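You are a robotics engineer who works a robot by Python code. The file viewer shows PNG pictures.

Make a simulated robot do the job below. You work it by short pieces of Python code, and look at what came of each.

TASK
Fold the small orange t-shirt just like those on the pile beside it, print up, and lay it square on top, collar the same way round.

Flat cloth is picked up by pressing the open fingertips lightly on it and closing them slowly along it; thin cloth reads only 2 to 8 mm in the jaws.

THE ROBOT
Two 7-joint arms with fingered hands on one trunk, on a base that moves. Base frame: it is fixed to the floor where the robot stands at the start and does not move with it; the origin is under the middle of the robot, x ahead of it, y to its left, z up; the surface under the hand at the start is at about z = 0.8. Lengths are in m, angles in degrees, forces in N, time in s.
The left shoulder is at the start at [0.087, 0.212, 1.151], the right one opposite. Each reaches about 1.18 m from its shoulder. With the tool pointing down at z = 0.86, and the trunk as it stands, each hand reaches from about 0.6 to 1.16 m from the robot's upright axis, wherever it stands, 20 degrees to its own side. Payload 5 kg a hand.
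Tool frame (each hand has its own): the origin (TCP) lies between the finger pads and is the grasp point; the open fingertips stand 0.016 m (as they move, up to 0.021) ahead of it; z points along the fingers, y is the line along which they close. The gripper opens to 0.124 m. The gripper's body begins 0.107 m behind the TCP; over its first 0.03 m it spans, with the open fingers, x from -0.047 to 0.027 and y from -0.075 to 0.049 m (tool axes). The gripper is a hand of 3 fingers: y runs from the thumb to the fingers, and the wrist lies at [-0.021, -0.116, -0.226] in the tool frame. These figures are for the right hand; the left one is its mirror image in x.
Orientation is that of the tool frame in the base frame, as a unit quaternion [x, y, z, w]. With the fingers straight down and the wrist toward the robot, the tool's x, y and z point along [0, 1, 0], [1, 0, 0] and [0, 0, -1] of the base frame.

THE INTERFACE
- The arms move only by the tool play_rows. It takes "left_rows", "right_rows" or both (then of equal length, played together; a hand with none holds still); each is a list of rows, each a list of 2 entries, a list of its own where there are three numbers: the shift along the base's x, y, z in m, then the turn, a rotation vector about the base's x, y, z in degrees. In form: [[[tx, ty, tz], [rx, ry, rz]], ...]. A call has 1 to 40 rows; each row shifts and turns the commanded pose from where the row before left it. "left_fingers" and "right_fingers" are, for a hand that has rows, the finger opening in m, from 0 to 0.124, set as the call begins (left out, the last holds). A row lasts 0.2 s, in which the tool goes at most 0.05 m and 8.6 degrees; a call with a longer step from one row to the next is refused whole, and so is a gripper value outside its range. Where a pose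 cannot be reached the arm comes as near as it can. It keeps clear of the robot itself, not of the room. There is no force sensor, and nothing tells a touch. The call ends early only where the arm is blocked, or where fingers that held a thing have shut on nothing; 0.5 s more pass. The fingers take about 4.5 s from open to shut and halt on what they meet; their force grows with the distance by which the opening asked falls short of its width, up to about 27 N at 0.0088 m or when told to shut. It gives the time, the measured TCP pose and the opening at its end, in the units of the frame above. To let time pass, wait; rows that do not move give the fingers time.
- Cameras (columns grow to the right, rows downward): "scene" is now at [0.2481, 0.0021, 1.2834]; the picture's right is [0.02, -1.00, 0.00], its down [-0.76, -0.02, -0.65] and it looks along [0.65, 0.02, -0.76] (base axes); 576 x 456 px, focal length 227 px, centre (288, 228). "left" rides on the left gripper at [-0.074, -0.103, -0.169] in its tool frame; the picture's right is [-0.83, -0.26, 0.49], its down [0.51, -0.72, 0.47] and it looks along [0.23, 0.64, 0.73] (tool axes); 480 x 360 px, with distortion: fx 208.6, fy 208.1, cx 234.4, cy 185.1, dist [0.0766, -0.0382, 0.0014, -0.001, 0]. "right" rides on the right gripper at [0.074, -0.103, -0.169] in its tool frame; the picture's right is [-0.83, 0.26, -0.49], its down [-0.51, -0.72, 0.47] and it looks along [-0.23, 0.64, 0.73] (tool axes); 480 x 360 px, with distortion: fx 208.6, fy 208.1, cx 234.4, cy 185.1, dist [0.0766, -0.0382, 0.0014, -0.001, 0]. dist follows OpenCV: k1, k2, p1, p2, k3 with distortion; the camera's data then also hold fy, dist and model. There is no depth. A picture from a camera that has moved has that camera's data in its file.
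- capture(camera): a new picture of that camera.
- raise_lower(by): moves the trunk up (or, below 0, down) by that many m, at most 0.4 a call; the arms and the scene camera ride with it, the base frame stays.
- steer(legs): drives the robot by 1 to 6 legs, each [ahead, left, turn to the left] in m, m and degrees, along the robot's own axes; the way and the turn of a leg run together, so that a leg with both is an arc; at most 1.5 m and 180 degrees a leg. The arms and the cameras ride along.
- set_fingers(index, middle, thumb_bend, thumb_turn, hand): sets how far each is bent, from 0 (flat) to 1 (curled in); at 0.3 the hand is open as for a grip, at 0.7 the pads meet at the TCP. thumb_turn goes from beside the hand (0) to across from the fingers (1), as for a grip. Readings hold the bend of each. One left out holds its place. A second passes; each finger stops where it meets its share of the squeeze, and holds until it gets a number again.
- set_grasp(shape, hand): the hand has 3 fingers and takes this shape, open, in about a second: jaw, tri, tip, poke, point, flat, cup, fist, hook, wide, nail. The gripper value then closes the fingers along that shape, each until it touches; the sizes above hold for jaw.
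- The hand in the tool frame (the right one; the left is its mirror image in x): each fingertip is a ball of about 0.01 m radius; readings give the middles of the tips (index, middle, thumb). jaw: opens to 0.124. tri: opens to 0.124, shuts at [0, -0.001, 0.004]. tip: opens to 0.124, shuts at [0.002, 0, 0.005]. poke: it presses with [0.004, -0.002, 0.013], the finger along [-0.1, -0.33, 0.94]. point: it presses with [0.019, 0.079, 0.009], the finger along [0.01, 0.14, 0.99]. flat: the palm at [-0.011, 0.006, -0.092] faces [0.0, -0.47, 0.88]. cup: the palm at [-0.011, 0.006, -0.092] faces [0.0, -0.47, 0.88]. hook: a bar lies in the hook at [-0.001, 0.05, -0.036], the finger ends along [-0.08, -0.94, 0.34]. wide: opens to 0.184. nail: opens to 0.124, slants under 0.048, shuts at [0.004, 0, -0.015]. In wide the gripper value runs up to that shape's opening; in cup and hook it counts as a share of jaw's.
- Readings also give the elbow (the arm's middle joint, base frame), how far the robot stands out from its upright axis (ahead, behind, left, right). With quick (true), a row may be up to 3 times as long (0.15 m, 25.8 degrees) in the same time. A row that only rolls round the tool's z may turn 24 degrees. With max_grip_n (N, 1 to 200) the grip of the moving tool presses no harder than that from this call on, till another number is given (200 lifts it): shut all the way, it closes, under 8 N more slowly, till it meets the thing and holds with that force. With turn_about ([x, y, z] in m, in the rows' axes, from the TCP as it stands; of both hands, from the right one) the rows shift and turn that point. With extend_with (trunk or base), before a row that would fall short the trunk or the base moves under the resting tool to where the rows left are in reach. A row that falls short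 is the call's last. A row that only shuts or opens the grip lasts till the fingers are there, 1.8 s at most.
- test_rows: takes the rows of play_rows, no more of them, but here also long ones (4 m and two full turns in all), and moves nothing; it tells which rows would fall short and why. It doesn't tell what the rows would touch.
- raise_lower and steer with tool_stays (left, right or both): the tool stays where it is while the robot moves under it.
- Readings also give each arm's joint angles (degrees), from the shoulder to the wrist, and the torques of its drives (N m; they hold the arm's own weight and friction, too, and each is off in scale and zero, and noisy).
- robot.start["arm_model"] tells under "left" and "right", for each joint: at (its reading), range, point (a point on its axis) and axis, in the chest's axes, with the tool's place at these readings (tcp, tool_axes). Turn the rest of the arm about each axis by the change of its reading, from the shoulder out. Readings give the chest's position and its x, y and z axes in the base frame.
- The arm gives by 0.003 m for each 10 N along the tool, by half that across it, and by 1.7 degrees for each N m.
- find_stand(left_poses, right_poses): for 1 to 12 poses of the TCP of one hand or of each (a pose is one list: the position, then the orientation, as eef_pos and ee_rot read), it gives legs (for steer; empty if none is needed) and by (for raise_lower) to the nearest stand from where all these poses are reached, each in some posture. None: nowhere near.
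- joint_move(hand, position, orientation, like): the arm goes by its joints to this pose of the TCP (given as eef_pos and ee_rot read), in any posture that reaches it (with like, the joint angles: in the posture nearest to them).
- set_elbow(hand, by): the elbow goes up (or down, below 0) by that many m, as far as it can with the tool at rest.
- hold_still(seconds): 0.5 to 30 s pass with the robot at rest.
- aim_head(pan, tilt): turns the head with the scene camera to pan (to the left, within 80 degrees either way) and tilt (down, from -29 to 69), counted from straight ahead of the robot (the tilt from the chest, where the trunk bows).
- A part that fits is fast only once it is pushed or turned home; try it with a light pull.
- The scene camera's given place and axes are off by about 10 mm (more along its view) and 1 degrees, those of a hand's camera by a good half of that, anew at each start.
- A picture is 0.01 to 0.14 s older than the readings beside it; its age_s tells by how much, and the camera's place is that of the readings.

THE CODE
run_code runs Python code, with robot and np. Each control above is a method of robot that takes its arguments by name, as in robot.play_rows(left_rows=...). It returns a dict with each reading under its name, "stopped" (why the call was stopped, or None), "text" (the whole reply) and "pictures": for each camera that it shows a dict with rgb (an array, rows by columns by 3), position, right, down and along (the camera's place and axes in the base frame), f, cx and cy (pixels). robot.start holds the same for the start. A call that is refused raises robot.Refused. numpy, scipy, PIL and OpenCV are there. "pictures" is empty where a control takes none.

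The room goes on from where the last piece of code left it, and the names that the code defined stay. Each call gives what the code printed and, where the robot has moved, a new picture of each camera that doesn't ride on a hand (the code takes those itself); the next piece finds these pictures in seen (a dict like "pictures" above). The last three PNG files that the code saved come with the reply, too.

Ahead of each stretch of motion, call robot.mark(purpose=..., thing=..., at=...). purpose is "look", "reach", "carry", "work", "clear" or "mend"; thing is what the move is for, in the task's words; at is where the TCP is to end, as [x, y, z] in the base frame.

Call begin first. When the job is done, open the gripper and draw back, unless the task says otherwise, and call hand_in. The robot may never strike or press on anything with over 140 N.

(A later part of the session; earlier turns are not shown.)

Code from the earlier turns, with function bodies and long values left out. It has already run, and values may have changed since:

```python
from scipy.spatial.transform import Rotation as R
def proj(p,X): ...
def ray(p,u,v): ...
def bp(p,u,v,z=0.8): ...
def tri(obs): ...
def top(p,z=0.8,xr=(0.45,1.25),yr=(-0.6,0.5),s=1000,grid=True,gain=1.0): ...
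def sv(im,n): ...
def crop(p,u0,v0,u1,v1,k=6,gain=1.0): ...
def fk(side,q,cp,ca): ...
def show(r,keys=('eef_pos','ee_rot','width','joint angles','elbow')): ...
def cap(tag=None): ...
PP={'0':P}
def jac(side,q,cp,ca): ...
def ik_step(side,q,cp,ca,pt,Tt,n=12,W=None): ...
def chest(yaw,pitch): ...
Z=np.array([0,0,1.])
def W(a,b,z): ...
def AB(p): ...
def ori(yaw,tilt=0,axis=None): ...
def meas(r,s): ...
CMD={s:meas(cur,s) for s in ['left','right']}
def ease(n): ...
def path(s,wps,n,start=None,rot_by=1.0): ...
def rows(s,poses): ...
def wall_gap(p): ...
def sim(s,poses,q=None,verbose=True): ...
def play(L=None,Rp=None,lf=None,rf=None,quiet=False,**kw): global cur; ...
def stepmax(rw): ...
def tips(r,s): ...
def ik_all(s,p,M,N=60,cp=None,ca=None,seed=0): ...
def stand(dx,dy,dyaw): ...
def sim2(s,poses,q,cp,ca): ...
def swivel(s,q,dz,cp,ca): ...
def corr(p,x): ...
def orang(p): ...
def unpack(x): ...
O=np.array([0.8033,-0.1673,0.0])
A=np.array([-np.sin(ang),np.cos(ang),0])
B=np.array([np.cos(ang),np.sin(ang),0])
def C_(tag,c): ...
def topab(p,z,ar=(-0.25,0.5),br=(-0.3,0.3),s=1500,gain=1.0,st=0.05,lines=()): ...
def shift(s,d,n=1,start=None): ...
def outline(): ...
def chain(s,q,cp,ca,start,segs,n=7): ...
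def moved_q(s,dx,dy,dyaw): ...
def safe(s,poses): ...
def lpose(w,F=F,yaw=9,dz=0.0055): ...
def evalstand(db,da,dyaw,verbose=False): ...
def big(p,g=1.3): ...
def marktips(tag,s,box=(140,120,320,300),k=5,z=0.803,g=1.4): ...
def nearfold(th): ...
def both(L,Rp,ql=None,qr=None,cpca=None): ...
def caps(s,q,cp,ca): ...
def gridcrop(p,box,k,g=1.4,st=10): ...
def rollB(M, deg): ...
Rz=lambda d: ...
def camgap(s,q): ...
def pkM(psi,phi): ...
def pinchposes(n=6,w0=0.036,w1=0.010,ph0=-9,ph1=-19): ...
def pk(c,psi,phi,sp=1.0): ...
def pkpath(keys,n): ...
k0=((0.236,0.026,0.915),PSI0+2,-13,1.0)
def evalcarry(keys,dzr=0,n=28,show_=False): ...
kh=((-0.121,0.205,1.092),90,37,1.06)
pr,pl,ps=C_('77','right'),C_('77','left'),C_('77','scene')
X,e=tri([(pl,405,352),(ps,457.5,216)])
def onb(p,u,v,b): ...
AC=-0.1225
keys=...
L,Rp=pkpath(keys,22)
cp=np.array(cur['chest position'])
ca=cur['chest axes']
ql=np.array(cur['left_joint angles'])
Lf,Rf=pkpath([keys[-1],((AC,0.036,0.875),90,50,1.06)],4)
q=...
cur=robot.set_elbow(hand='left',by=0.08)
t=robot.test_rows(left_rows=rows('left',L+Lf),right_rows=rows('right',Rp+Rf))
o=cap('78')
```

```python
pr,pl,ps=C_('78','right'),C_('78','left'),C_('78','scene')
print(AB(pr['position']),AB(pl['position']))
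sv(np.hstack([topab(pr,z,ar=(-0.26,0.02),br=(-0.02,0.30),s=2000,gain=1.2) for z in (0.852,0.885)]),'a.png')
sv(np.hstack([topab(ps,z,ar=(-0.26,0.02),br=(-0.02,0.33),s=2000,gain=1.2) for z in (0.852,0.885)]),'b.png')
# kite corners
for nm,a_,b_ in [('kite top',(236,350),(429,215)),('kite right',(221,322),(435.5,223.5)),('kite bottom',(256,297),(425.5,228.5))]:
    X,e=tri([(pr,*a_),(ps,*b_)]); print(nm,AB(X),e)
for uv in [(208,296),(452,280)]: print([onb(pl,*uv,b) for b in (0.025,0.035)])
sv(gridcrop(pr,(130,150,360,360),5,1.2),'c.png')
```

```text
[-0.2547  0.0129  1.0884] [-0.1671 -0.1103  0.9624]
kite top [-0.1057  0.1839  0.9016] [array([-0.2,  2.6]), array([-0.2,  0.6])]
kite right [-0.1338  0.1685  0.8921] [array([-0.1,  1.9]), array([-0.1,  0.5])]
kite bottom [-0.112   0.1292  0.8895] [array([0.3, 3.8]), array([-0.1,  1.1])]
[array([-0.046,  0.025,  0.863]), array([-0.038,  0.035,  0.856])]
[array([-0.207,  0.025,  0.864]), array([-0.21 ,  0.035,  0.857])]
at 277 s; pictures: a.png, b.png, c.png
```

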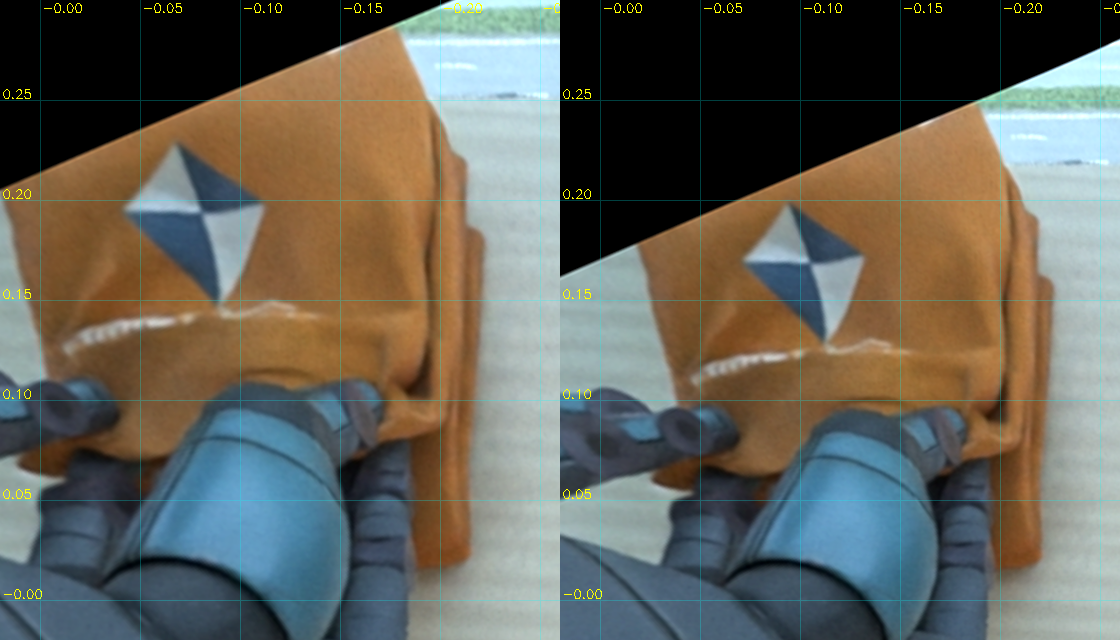

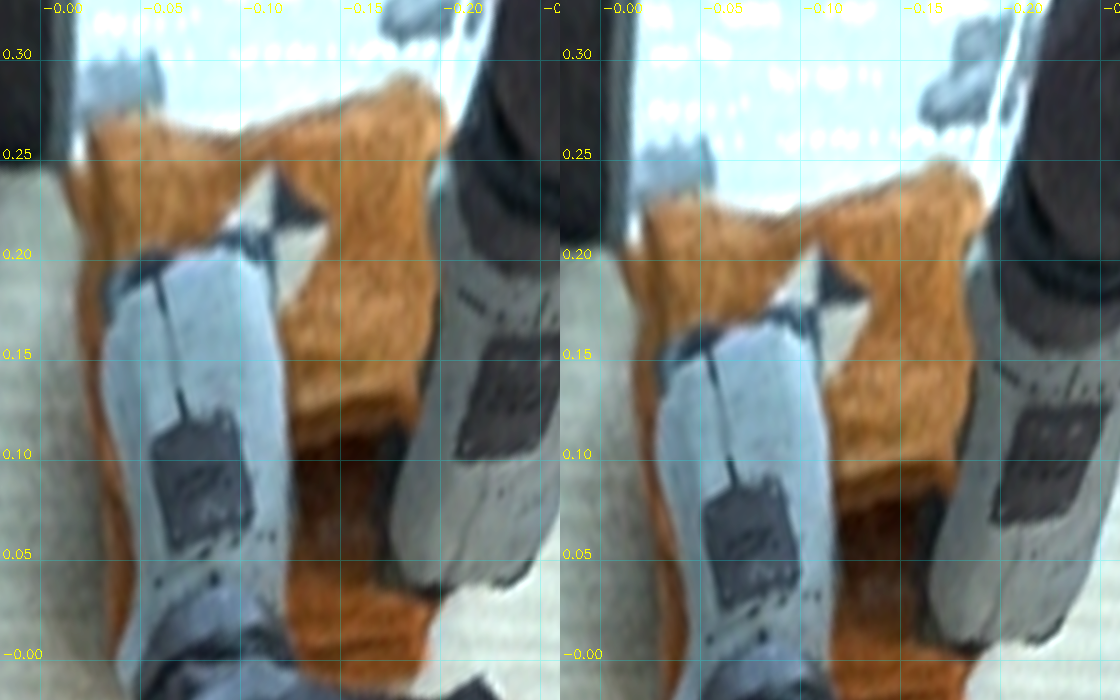

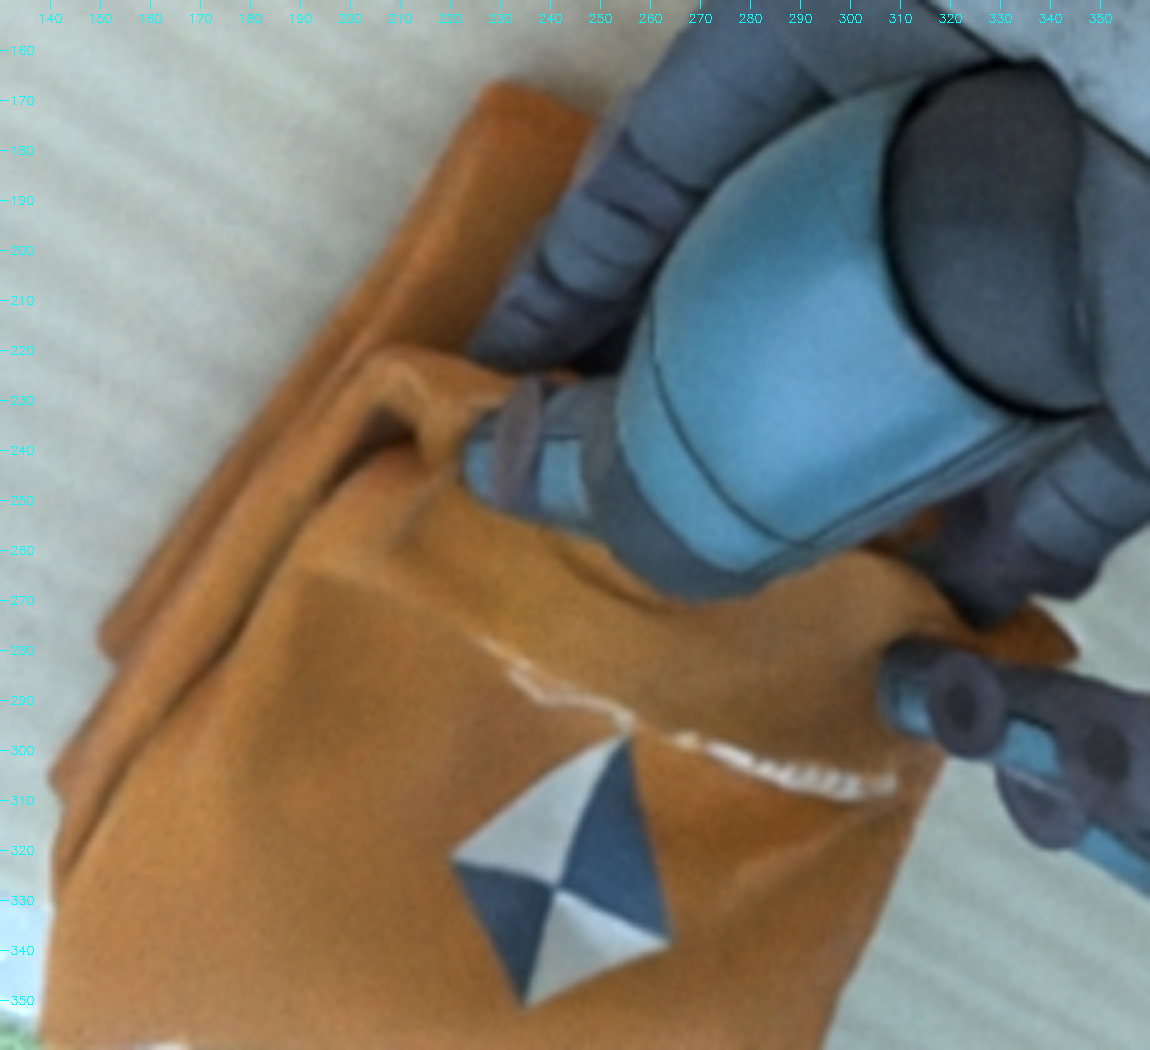

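```python
kf=((-0.127,0.034,0.882),90,50,1.06)
L,Rp=pkpath([keys[-1],((-0.126,0.046,0.893),90,49,1.06),kf],7)
safe('left',L); safe('right',Rp)
r=play(L=L,Rp=Rp)
o=cap('79')
for s in ['left','right']: print([AB(t).round(4) for t in tips(cur,s)])
pr,pl,ps=C_('79','right'),C_('79','left'),C_('79','scene')
sv(np.hstack([topab(p,0.885,ar=(-0.26,0.02),br=(-0.03,0.30),s=2000,gain=1.2) for p in (pr,ps)]),'a.png')
sv(big(o['right'],1.1),'b.png'); sv(big(o['left']),'c.png')
```

```text
left [  71.    8. -100.   99.  -37.  -85.  110.] wall 0.220 tab 0.138 err 0.000 lim 30(j2) step [0.008 0.653]
right [  95.   71. -101.  123.   58.  -70.  -97.] wall 0.710 tab 0.316 err 0.000 lim 21(j4) step [0.008 0.653]
t 281.7 stopped None
left pos [ 0.8448 -0.2316  0.8874] ab [-0.0683  0.0346  0.8874] err mm [-1.4 -0.8  5.4] deg [ 0.3 -0.1  0.2] w 0.0 elbow [0.416, 0.1221, 1.0171]
   tips [[-0.0079, 0.0042, 0.0051], [0.0174, 0.0064, 0.0072], [0.0054, -0.0143, 0.0041]] tq [24.7, -6.38, 7.8, 8.78, 1.09, 0.01, -0.4]
right pos [ 0.8539 -0.3486  0.8806] ab [-0.1856  0.0314  0.8806] err mm [-0.7  0.7 -1.4] deg [ 0.2 -0.1  0.1] w 0.0 elbow [0.681, -0.7499, 1.2619]
   tips [[0.0049, 0.0058, 0.0048], [-0.0149, 0.007, 0.0037], [-0.0023, -0.0128, 0.003]] tq [22.98, 6.51, 13.02, 6.19, -0.27, -0.58, -0.03]
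[array([-0.0745,  0.0426,  0.889 ]), array([-0.0497,  0.0405,  0.8834]), array([-0.0675,  0.0279,  0.8731])]
[array([-0.1905,  0.0313,  0.8731]), array([-0.1707,  0.0297,  0.8729]), array([-0.1833,  0.0419,  0.8885])]
at 282 s; pictures: scene, a.png, b.png, c.png
```

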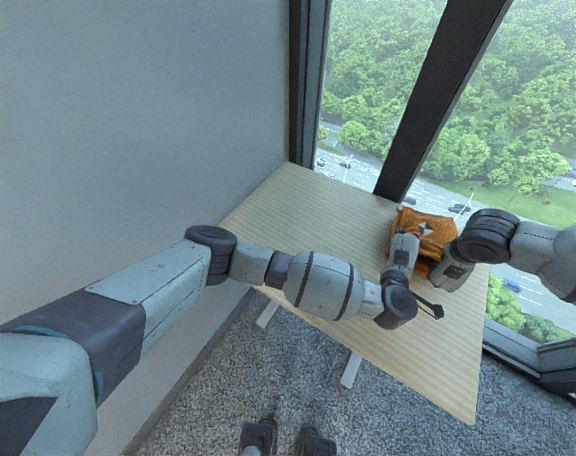

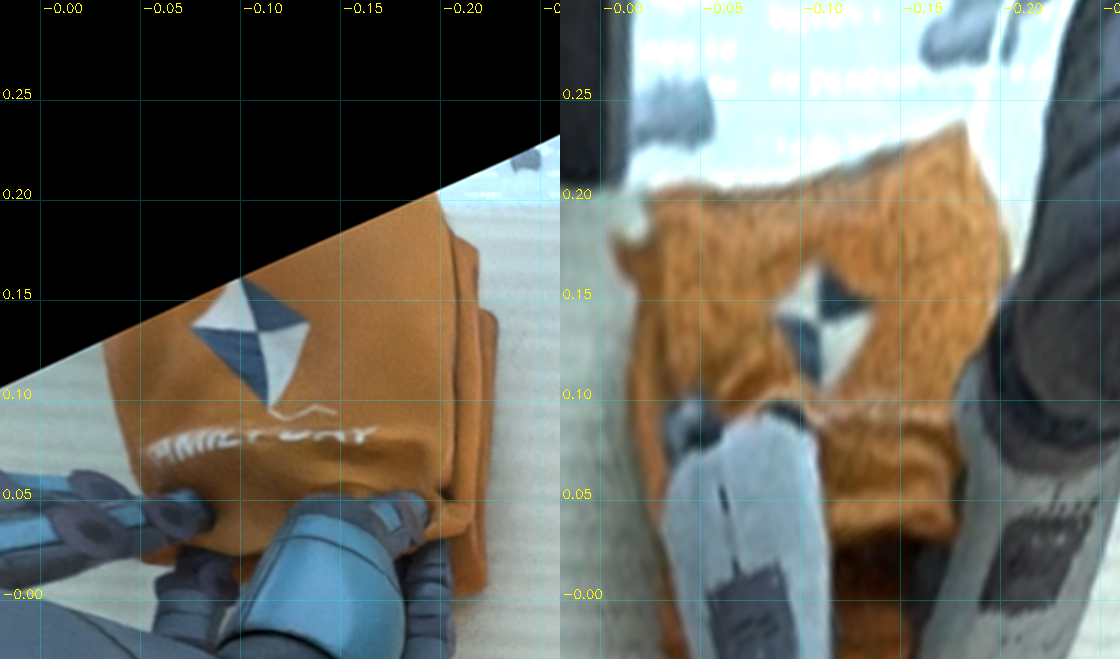

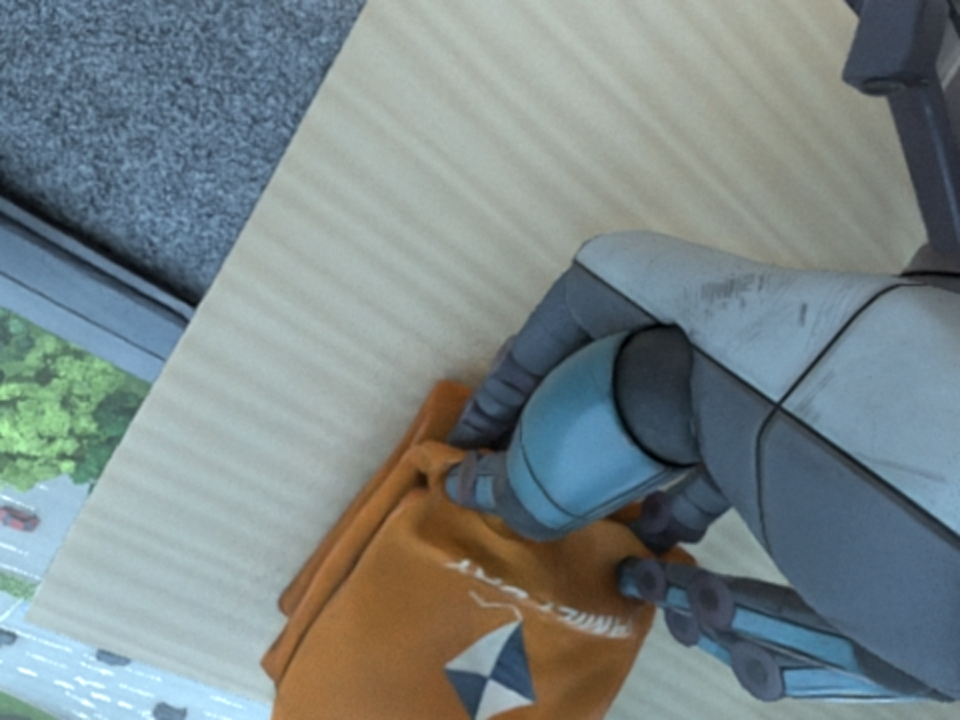

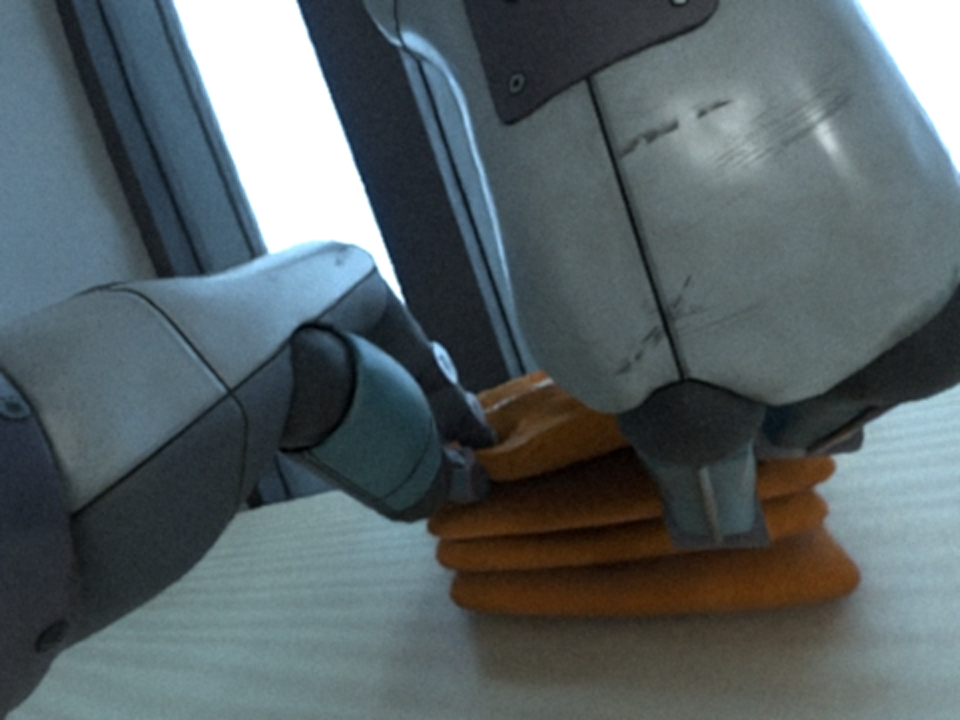

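```python
p78,p79=C_('78','left'),C_('79','left')
for nm,a_,b_ in [('top R',(452,280),(417.5,233)),('mid R',(449,303),(414.5,254)),('bot R',(466,347),(430,289)),('top L',(208,296),(214,263)),('mid L',(213,315),(218,277)),('bot L',(222,337),(225,297))]:
    X,e=tri([(p78,*a_),(p79,*b_)]); print(nm,AB(X),e,onb(p78,*a_,0.033),onb(p79,*b_,0.033))
for nm,a_,b_ in [('kite top',(238,360),(425.5,221)),('kite right',(222,335),(432.5,229)),('kite bottom',(260,310),(423,235.5))]:
    X,e=tri([(pr,*a_),(ps,*b_)]); print(nm,AB(X),e)
sv(gridcrop(PP['79']['scene'],(375,195,475,285),10,1.2),'a.png')
sv(gridcrop(p79,(195,170,445,320),5,1.6),'b.png')
```

```text
top R [-0.2124  0.0425  0.8518] [array([ 1. , -0.2]), array([-0.8,  0.2])] [-0.209  0.033  0.859] [-0.211  0.033  0.856]
mid R [-0.2074  0.042   0.8365] [array([-0.3,  0.1]), array([ 0.2, -0.1])] [-0.205  0.033  0.844] [-0.206  0.033  0.841]
bot R [-0.2075  0.0282  0.8174] [array([-0.4,  0.1]), array([ 0.4, -0.1])] [-0.209  0.033  0.812] [-0.208  0.033  0.814]
top L [-0.0269  0.0466  0.8474] [array([-0.2, -0. ]), array([0.1, 0. ])] [-0.039  0.033  0.857] [-0.037  0.033  0.854]
mid L [-0.0352  0.0346  0.8371] [array([-0.3, -0. ]), array([0.2, 0. ])] [-0.037  0.033  0.838] [-0.036  0.033  0.838]
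bot L [-0.0358  0.0345  0.8145] [array([-0.4,  0. ]), array([0.4, 0. ])] [-0.038  0.033  0.816] [-0.037  0.033  0.816]
kite top [-0.1031  0.1584  0.8926] [array([-0.8,  4.7]), array([-0.5,  1.1])]
kite right [-0.1318  0.1448  0.8849] [array([-0.8,  3.9]), array([-0.4,  1. ])]
kite bottom [-0.1121  0.0999  0.8851] [array([-0.2,  4.3]), array([-0.3,  1.2])]
at 282 s; pictures: a.png, b.png
```

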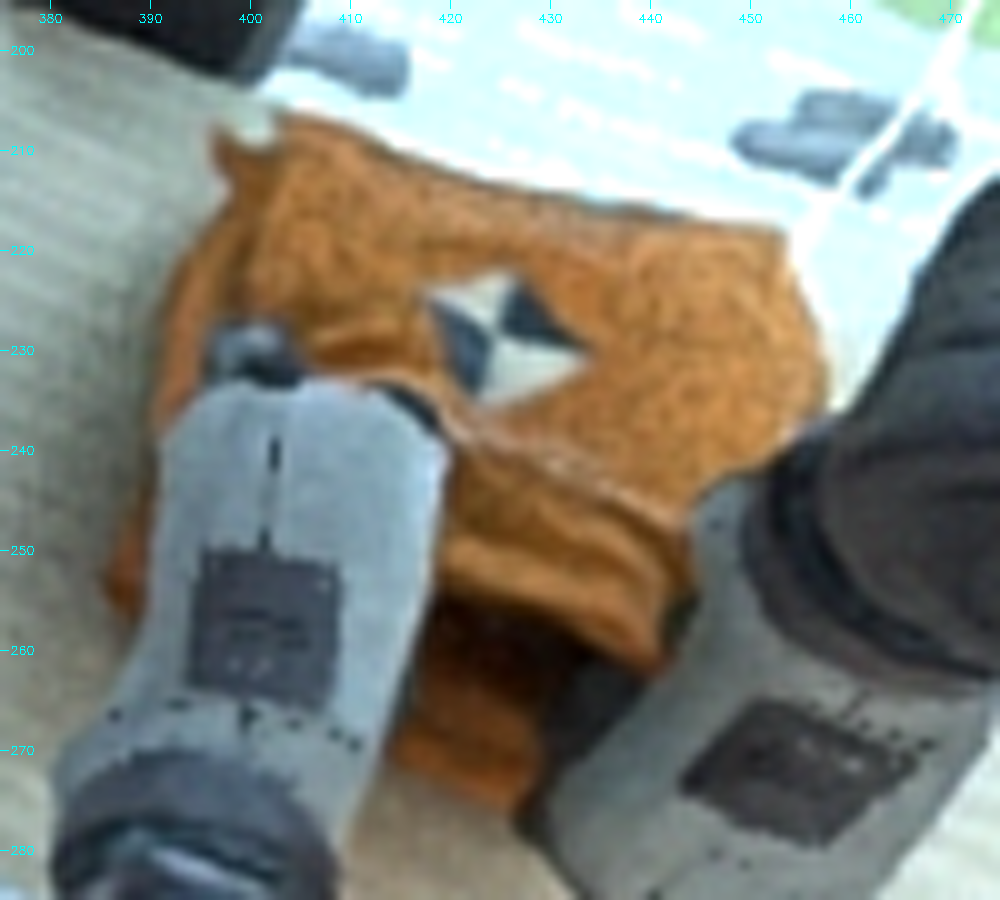

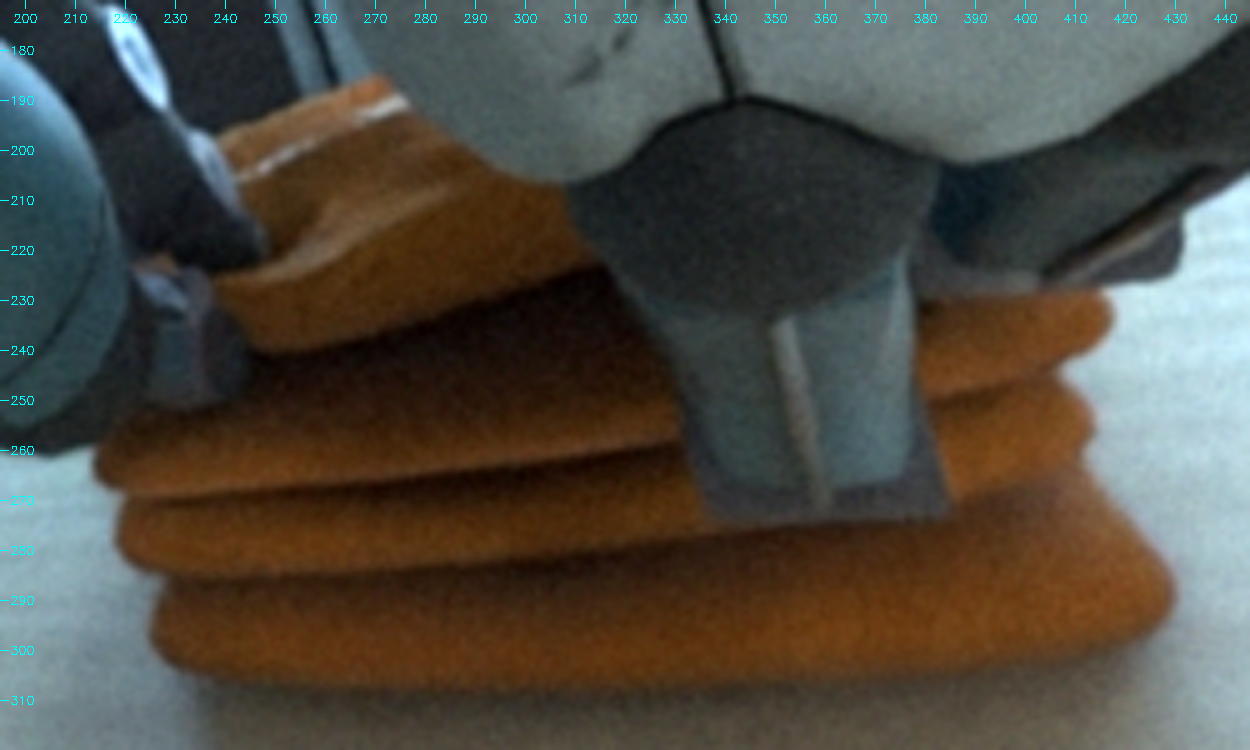

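```python
robot.mark(purpose='clear',thing='folded orange t-shirt',at=[float(x) for x in W(-0.06,-0.03,0.94)])
L=shift('left',np.array([0,0,0.012])-0.002*B,4); Rp=shift('right',np.array([0,0,0.008])-0.002*B,4); L+=[L[-1]]; Rp+=[Rp[-1]]
pl_,Ml_=L[-1]; pr_,Mr_=Rp[-1]
L+=path('left',[(pl_-0.03*B+0.002*Z,Ml_),(pl_-0.05*B+0.05*Z+0.02*A,R.from_rotvec(np.radians(18)*A).as_matrix()@Ml_)],8,start=L[-1])
Rp+=path('right',[(pr_-0.03*B+0.002*Z,Mr_),(pr_-0.05*B+0.05*Z-0.04*A,Rz(-15)@R.from_rotvec(np.radians(15)*A).as_matrix()@Mr_)],8,start=Rp[-1])
safe('left',L); safe('right',Rp); print(both(L,Rp)[0])
r=play(L=L,Rp=Rp,lf=0.024,rf=0.024)
o=cap('80')
pr,pl,ps=C_('80','right'),C_('80','left'),C_('80','scene')
sv(np.hstack([topab(p,0.885,ar=(-0.26,0.02),br=(-0.03,0.30),s=2000,gain=1.2) for p in (pr,ps)]),'a.png')
sv(big(o['right'],1.1),'b.png'); sv(big(o['left']),'c.png')
```

```text
left [ 74.  11. -91. 114. -13. -92.  94.] wall 0.185 tab 0.141 err 0.000 lim 23(j6) step [0.016 4.886]
right [ 99.  76. -96. 125.  81. -78. -93.] wall 0.713 tab 0.318 err 0.000 lim 16(j4) step [0.018 5.47 ]
(np.float64(0.005), 6, 'fing', 'fing')
t 285.7 stopped None
left pos [ 0.7914 -0.2176  0.9456] ab [-0.0488 -0.0171  0.9456] err mm [-1.  -1.2  1.6] deg [ 0.4  0.2 -0. ] w 0.0243 elbow [0.4189, 0.157, 1.0469]
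   tips [[-0.0075, 0.0222, 0.0047], [0.0159, 0.0207, 0.0046], [0.0002, -0.0236, 0.0036]] tq [31.93, -5.93, 14.17, 8.71, -1.11, 0.13, 0.12]
right pos [ 0.8065 -0.3942  0.9383] ab [-0.226  -0.0205  0.9383] err mm [-0.5  0.3 -1.7] deg [-0.  -0.1  0.2] w 0.0243 elbow [0.655, -0.783, 1.2871]
   tips [[0.0087, 0.0219, 0.0042], [-0.0148, 0.0222, 0.0045], [0.0002, -0.023, 0.0041]] tq [21.39, 3.65, 13.45, 5.0, 0.09, -0.38, 0.08]
at 286 s; pictures: scene, a.png, b.png, c.png
```

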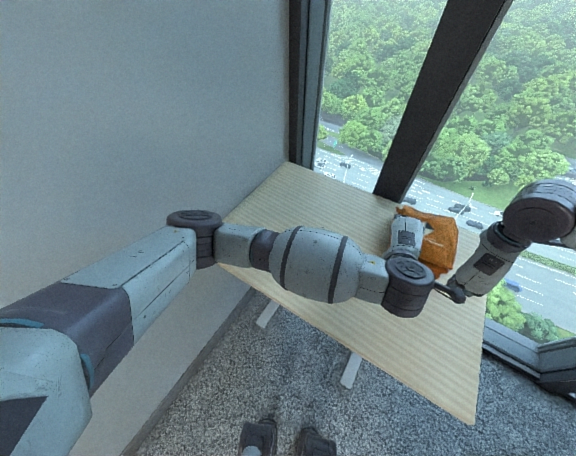

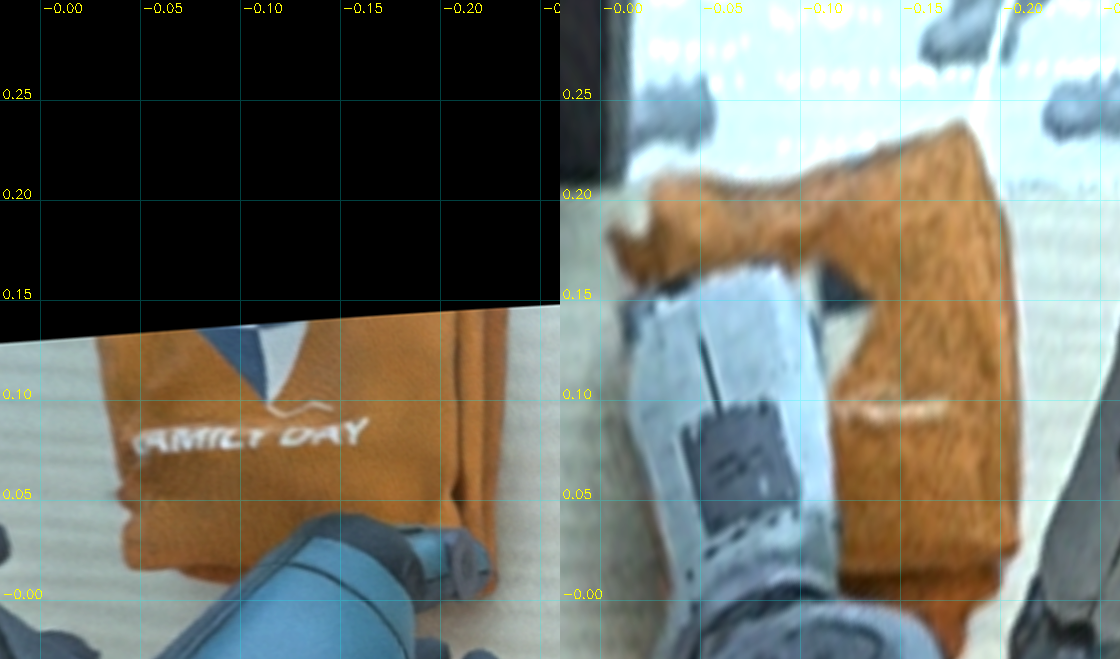

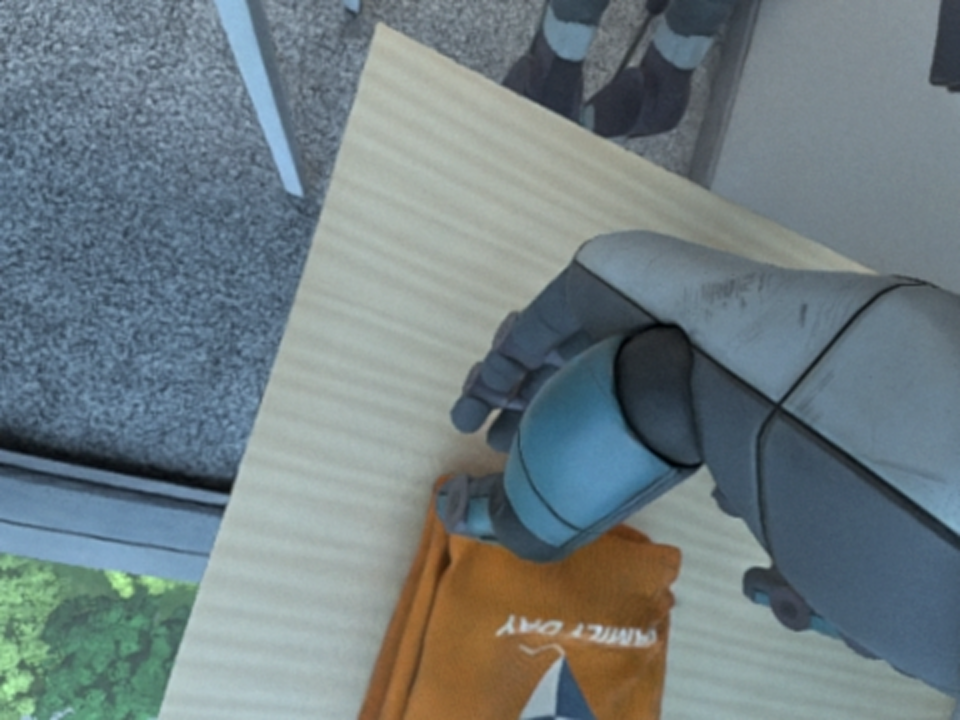

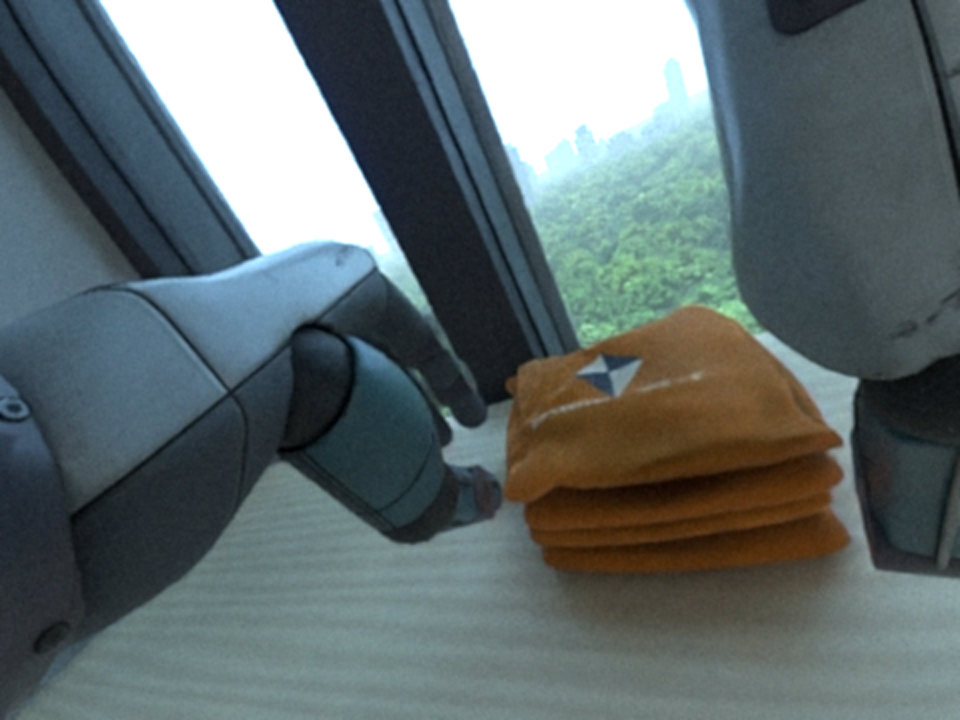

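```python
print(AB(pl['position']),AB(pr['position']))
sv(gridcrop(pl,(240,140,440,300),6,1.5),'a.png')
sv(gridcrop(PP['80']['scene'],(380,195,475,290),10,1.2),'b.png')
sv(gridcrop(pr,(170,225,360,360),6,1.2),'c.png')
```

```text
[-0.1518 -0.1753  1.0478] [-0.2936 -0.0519  1.1327]
at 286 s; pictures: a.png, b.png, c.png
```

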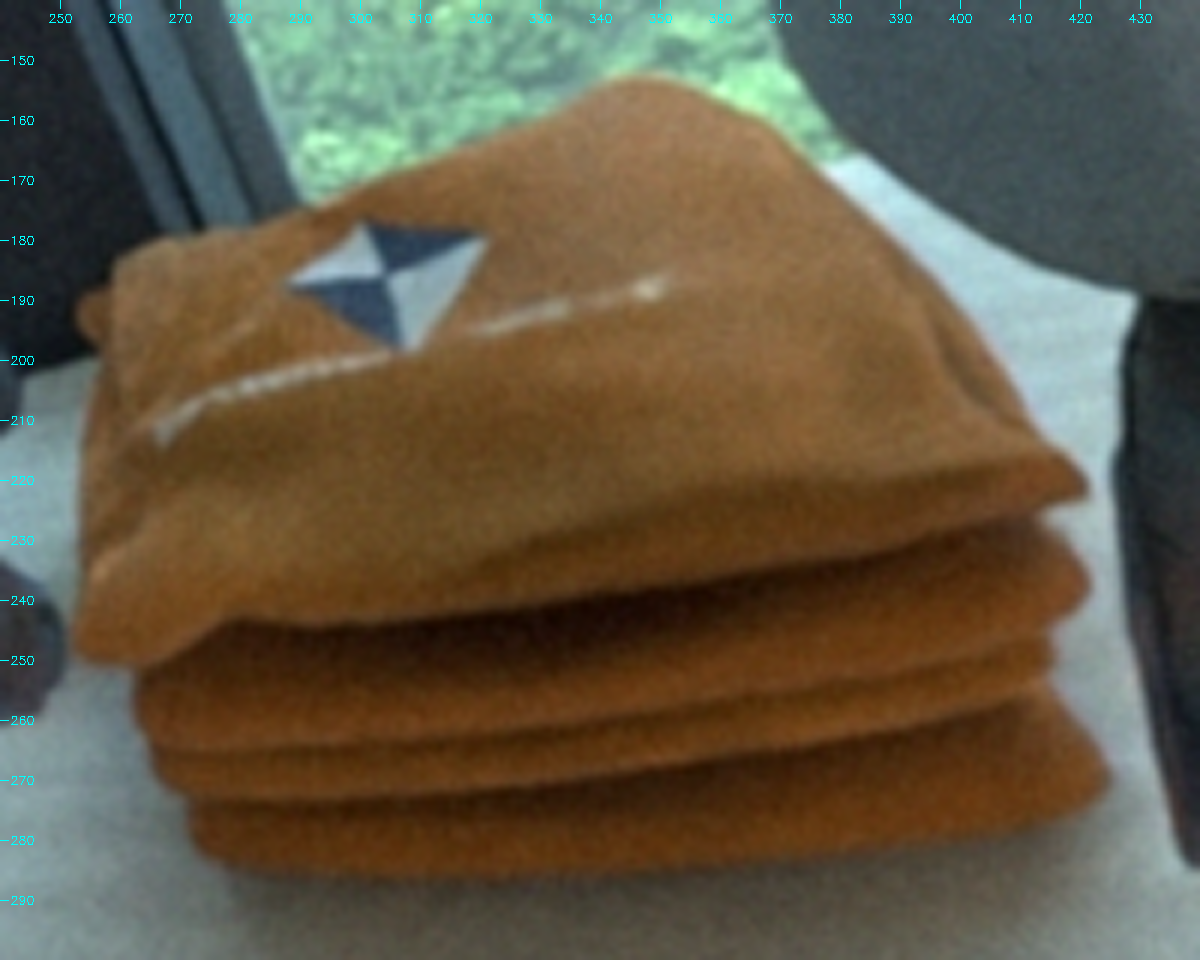

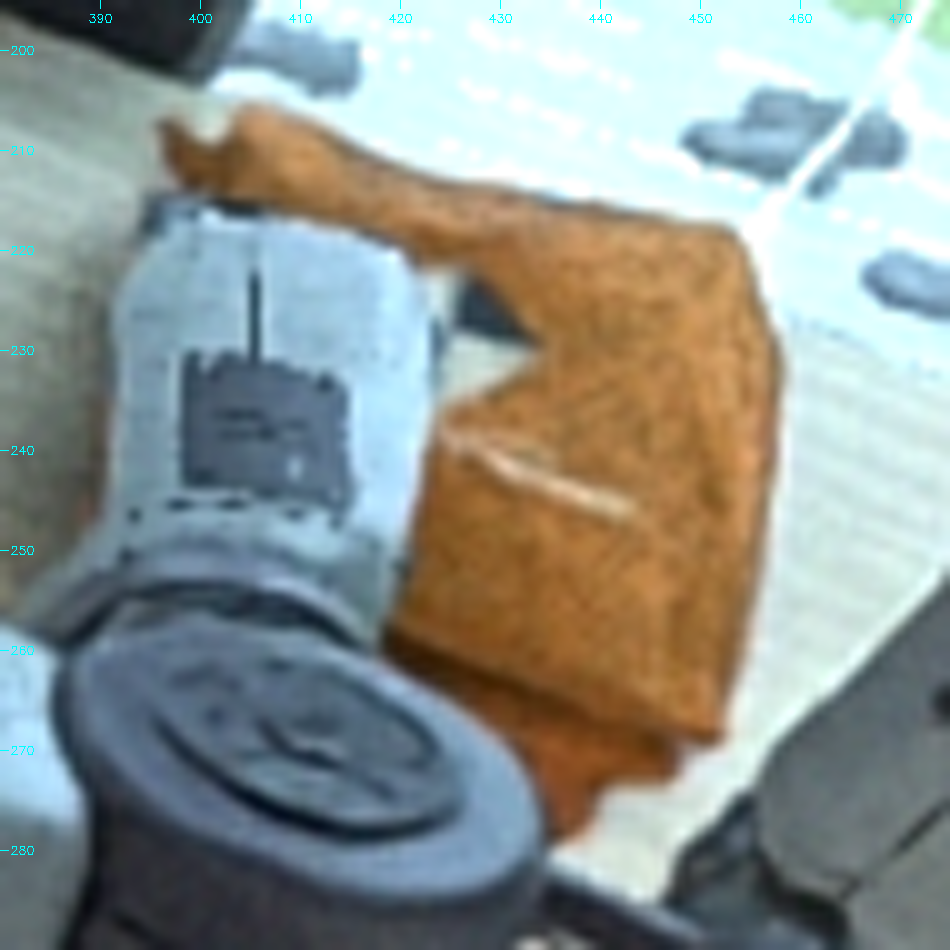

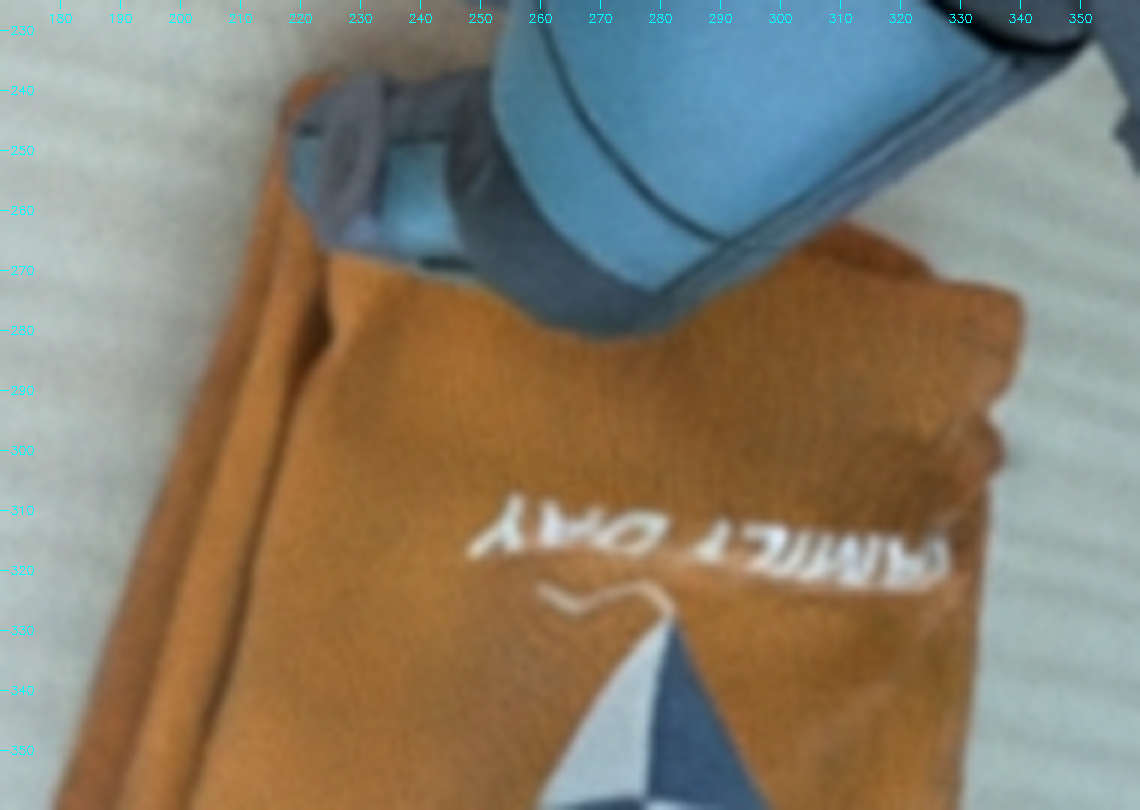

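```python
for nm,obs in [('near L corner',[(pl,253,248),(pr,340,276)]),('near R corner',[(pl,421,222),(ps,452,269)]),('hem far L',[(pl,253,192),(ps,396,208)]),('far L top',[(pl,262,182),(ps,404,206)]),
  ('far R top',[(pl,348,152),(ps,453,218)]),('kite R',[(pl,321.5,179),(ps,435,230)]),('kite bottom',[(pl,307,199),(pr,282,328)]),('kite mid',[(pl,304.5,185.5),(pr,278,359)]),('Y',[(pl,349,188),(pr,253,312)]),('F',[(pl,267,212),(pr,326,318)]),('pile top R',[(pl,421.5,238),(ps,448,272)])]:
    X,e=tri(obs); print(nm,AB(X),e)
```

```text
near L corner [-0.0417  0.0182  0.8842] [array([0.8, 0.6]), array([0.9, 0.6])]
near R corner [-0.215   0.0412  0.8676] [array([ 0.8, -0.5]), array([-0.4, -0. ])]
hem far L [-0.0055  0.1828  0.8832] [array([-0.2,  0.6]), array([ 0.4, -0.2])]
far L top [-0.0262  0.1974  0.8923] [array([-0.3,  0.7]), array([ 0.4, -0.2])]
far R top [-0.1852  0.2438  0.8814] [array([-1.3,  1.1]), array([1., 0.])]
kite R [-0.1363  0.1379  0.8951] [array([ 0.3, -0.4]), array([-0.2,  0. ])]
kite bottom [-0.1129  0.0979  0.8877] [array([1.4, 0.8]), array([1.5, 1.5])]
kite mid [-0.1113  0.1325  0.8924] [array([1.1, 0.7]), array([1.3, 1.4])]
Y [-0.166  0.076  0.902] [array([2.1, 1. ]), array([1.5, 1.7])]
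F [-0.0591  0.072   0.897 ] [array([1.4, 0.9]), array([1.7, 1.3])]
pile top R [-0.2124  0.0378  0.851 ] [array([ 1.1, -1.1]), array([-0.6,  0.1])]
at 286 s; pictures: none, as the robot has not moved
```

```python
Mq=ori(148)
Rp=path('right',[(W(-0.19,0.04,0.97),R.from_rotvec(np.radians(-18)*A).as_matrix()@ori(160)),(W(-0.116,0.122,0.945),Mq)],18)
L=path('left',[(W(0.03,-0.04,0.97),ori(0,-20)),(W(0.085,-0.01,0.985),ori(-38,-10))],14); L+=[L[-1]]*4
safe('left',L); q=safe('right',Rp); print(both(L,Rp)[0],camgap('right',q),AB(fk('right',q,cp,ca)[2][5]))
robot.mark(purpose='reach',thing='folded orange t-shirt on the pile',at=[float(x) for x in W(-0.116,0.122,0.887)])
r=play(L=L,Rp=Rp,rf=0.122)
o=cap('81')
pr,pl,ps=C_('81','right'),C_('81','left'),C_('81','scene')
sv(np.hstack([topab(p,0.885,ar=(-0.25,0.02),br=(-0.02,0.28),s=1700,gain=1.2) for p in (pl,ps,pr)]),'a.png')
sv(big(o['right'],1.1),'b.png'); sv(big(o['left']),'c.png')
```

```text
left [ 107.   31. -103.  111.   59.  -37.   25.] wall 0.019 tab 0.249 err 0.000 lim 21(j4) step [0.019 7.028]
Traceback (most recent call last):
  File "code125", line 4, in <module>
    safe('left',L); q=safe('right',Rp); print(both(L,Rp)[0],camgap('right',q),AB(fk('right',q,cp,ca)[2][5]))
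    ~~~~^^^^^^^^^^
  File "code50", line 6, in safe
    assert float(v[1])>0.115 and float(v[3])>0.105 and float(v[5])<0.003,'unsafe'
           ^^^^^^^^^^^^^^^^^^^^^^^^^^^^^^^^^^^^^^^^^^^^^^^^^^^^^^^^^^^^^
AssertionError: unsafe
at 286 s; pictures: none, as the robot has not moved
```

```python
ql=np.array(cur['left_joint angles']); print(ql,cur['left_elbow'])
for tgt in [(W(0.085,-0.01,0.985),ori(-30,-15)),(W(0.07,0.0,0.97),ori(-15,-15))]:
  L=path('left',[(W(0.02,-0.03,0.965),ori(5,-22)),tgt],14)
  for dz in (-0.06,-0.10,-0.14):
    q=swivel('left',ql,dz,cp,ca); a=sim2('left',L,q,cp,ca); print(dz,np.round(q),np.round(a[0]),a[1],np.round(fk('left',a[0],cp,ca)[2][3],3))
q=safe('right',Rp); print(camgap('right',q),AB(fk('right',q,cp,ca)[2][5]))
```

```text
[ 74.6  11.1 -91.6 114.5 -12.4 -93.   94. ] [0.4189, 0.157, 1.0469]
-0.06 [ 64.  11. -82. 115. -19. -90.  83.] [ 90.  33. -86. 115.  43. -50.  30.] wall 0.023 tab 0.186 err 0.000 lim 23(j4) [0.34  0.313 1.184]
-0.1 [ 57.   9. -76. 115. -23. -87.  76.] [ 82.  32. -76. 115.  43. -55.  23.] wall 0.036 tab 0.166 err 0.000 lim 23(j4) [0.329 0.299 1.133]
-0.14 [ 49.   6. -68. 115. -28. -83.  68.] [ 73.  29. -66. 115.  42. -61.  15.] wall 0.062 tab 0.156 err 0.000 lim 23(j4) [0.317 0.271 1.074]
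-0.06 [ 64.  11. -82. 115. -19. -90.  83.] [ 83.  29. -81. 115.  29. -60.  46.] wall 0.052 tab 0.185 err 0.000 lim 23(j4) [0.35  0.285 1.132]
-0.1 [ 57.   9. -76. 115. -23. -87.  76.] [ 76.  28. -73. 115.  28. -64.  39.] wall 0.069 tab 0.166 err 0.000 lim 23(j4) [0.337 0.266 1.084]
-0.14 [ 49.   6. -68. 115. -28. -83.  68.] [ 67.  24. -63. 115.  27. -68.  30.] wall 0.101 tab 0.155 err 0.000 lim 23(j4) [0.323 0.232 1.03 ]
right [  97.   55.  -90.   77.  122.  -85. -101.] wall 0.719 tab 0.370 err 0.000 lim 20(j4) step [0.015 4.179]
(np.float64(0.084), np.float64(0.074)) [-0.1704  0.2261  1.1717]
at 286 s; pictures: none, as the robot has not moved
```

```python
for tgt in [(W(0.07,0.02,0.96),ori(0,-15)),(W(0.08,0.06,0.96),ori(-10,-10)),(W(0.08,0.08,0.96),ori(-25,0))]:
  L=path('left',[(W(0.02,-0.02,0.96),ori(12,-22)),tgt],14)
  for dz in (-0.12,-0.16,-0.2):
    q=swivel('left',ql,dz,cp,ca); a=sim2('left',L,q,cp,ca); print(dz,np.round(q),np.round(a[0]),a[1],np.round(fk('left',a[0],cp,ca)[2][3],3))
```

```text
-0.12 [ 53.   8. -72. 115. -26. -85.  72.] [ 66.  21. -64. 113.  17. -74.  45.] wall 0.125 tab 0.147 err 0.000 lim 25(j4) [0.337 0.21  1.018]
-0.16 [ 43.   4. -64. 115. -31. -80.  62.] [ 57.  16. -54. 113.  13. -76.  35.] wall 0.174 tab 0.141 err 0.000 lim 25(j4) [0.321 0.159 0.965]
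-0.2 [ 27.  -7. -50. 115. -38. -68.  44.] [ 44.   4. -38. 113.   6. -80.  15.] wall 0.295 tab 0.148 err 0.000 lim 17(j2) [0.3   0.035 0.896]
-0.12 [ 53.   8. -72. 115. -26. -85.  72.] [ 72.  20. -65. 104.  32. -68.  32.] wall 0.118 tab 0.148 err 0.000 lim 25(j4) [0.368 0.22  1.056]
-0.16 [ 43.   4. -64. 115. -31. -80.  62.] [ 64.  16. -54. 104.  28. -73.  23.] wall 0.162 tab 0.141 err 0.000 lim 25(j4) [0.357 0.174 1.002]
-0.2 [ 27.  -7. -50. 115. -38. -68.  44.] [ 52.   4. -37. 104.  19. -80.   6.] wall 0.272 tab 0.146 err 0.000 lim 17(j2) [0.346 0.063 0.93 ]
-0.12 [ 53.   8. -72. 115. -26. -85.  72.] [ 79.  18. -66.  92.  54. -67.  11.] wall 0.108 tab 0.148 err 0.000 lim 25(j4) [0.408 0.216 1.099]
-0.16 [ 43.   4. -64. 115. -31. -80.  62.] [ 72.  13. -55.  92.  48. -74.   5.] wall 0.153 tab 0.141 err 0.000 lim 25(j4) [0.402 0.177 1.047]
-0.2 [ 27.  -7. -50. 115. -38. -68.  44.] [ 60.   2. -37.  92.  35. -86.  -7.] wall 0.259 tab 0.148 err 0.000 lim 17(j2) [0.399 0.081 0.977]
at 286 s; pictures: none, as the robot has not moved
```

```python
robot.mark(purpose='reach',thing='folded orange t-shirt on the pile',at=[float(x) for x in W(-0.116,0.122,0.887)])
cur=robot.set_elbow(hand='left',by=-0.15); show(cur)
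L=path('left',[(W(0.025,-0.01,0.96),ori(10,-20)),(W(0.085,0.07,0.96),ori(-22,-3))],16); L+=[L[-1]]*2
safe('left',L); safe('right',Rp); print(both(L,Rp)[0])
r=play(L=L,Rp=Rp,rf=0.122)
o=cap('81')
pr,pl,ps=C_('81','right'),C_('81','left'),C_('81','scene')
sv(np.hstack([topab(p,0.885,ar=(-0.25,0.02),br=(-0.02,0.28),s=1700,gain=1.2) for p in (pl,ps,pr)]),'a.png')
sv(big(o['right'],1.1),'b.png'); sv(big(o['left']),'c.png')
```

```text
t 287.6 stopped None
left [[0.7916, -0.2173, 0.9457], [0.524, 0.807, 0.174, 0.211], 0.0243, [46.6, 5.6, -66.5, 114.5, -28.7, -82.2, 65.8], [0.302, 0.0431, 0.8991]]
right [[0.8065, -0.3939, 0.9384], [-0.622, 0.723, -0.229, 0.196], 0.0243, [98.4, 76.4, -96.0, 124.7, 80.4, -78.4, -93.0], [0.655, -0.783, 1.2871]]
base [0.1652, -0.294, 29.0] chest [0.1893, -0.2765, 1.3239] [0.8271, 0.4583, -0.3253] out [0.64, 0.26, 0.32, 0.75] trunk [-0.503, 0.06]
left [ 72.  17. -58.  96.  46. -71.  12.] wall 0.136 tab 0.150 err 0.000 lim 26(j4) step [0.015 5.364]
right [  97.   55.  -90.   77.  123.  -85. -102.] wall 0.719 tab 0.370 err 0.000 lim 20(j4) step [0.015 4.179]
(np.float64(0.037), 0, 'cam', 'fing')
t 291.5 stopped None
left pos [ 0.8635 -0.0759  0.9617] ab [0.0846 0.0694 0.9617] err mm [-0.5 -0.5  1.7] deg [ 0.4 -0.3 -0. ] w 0.0243 elbow [0.3859, 0.1982, 1.0499]
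   tips [[-0.0075, 0.0222, 0.0047], [0.0159, 0.0207, 0.0046], [0.0002, -0.0236, 0.0036]] tq [38.89, -2.85, 13.63, 10.84, 0.52, 1.23, 0.04]
right pos [ 0.9363 -0.2697  0.9429] ab [-0.1157  0.1216  0.9429] err mm [-0.5  0.2 -2.1] deg [ 0.  -0.3  0.2] w 0.1177 elbow [0.75, -0.631, 1.2569]
   tips [[0.0084, 0.0699, 0.0035], [-0.0159, 0.0716, 0.0056], [0.0004, -0.0715, 0.002]] tq [35.93, 4.45, 14.92, 3.58, 1.23, -0.43, 0.17]
at 292 s; pictures: scene, a.png, b.png, c.png
```

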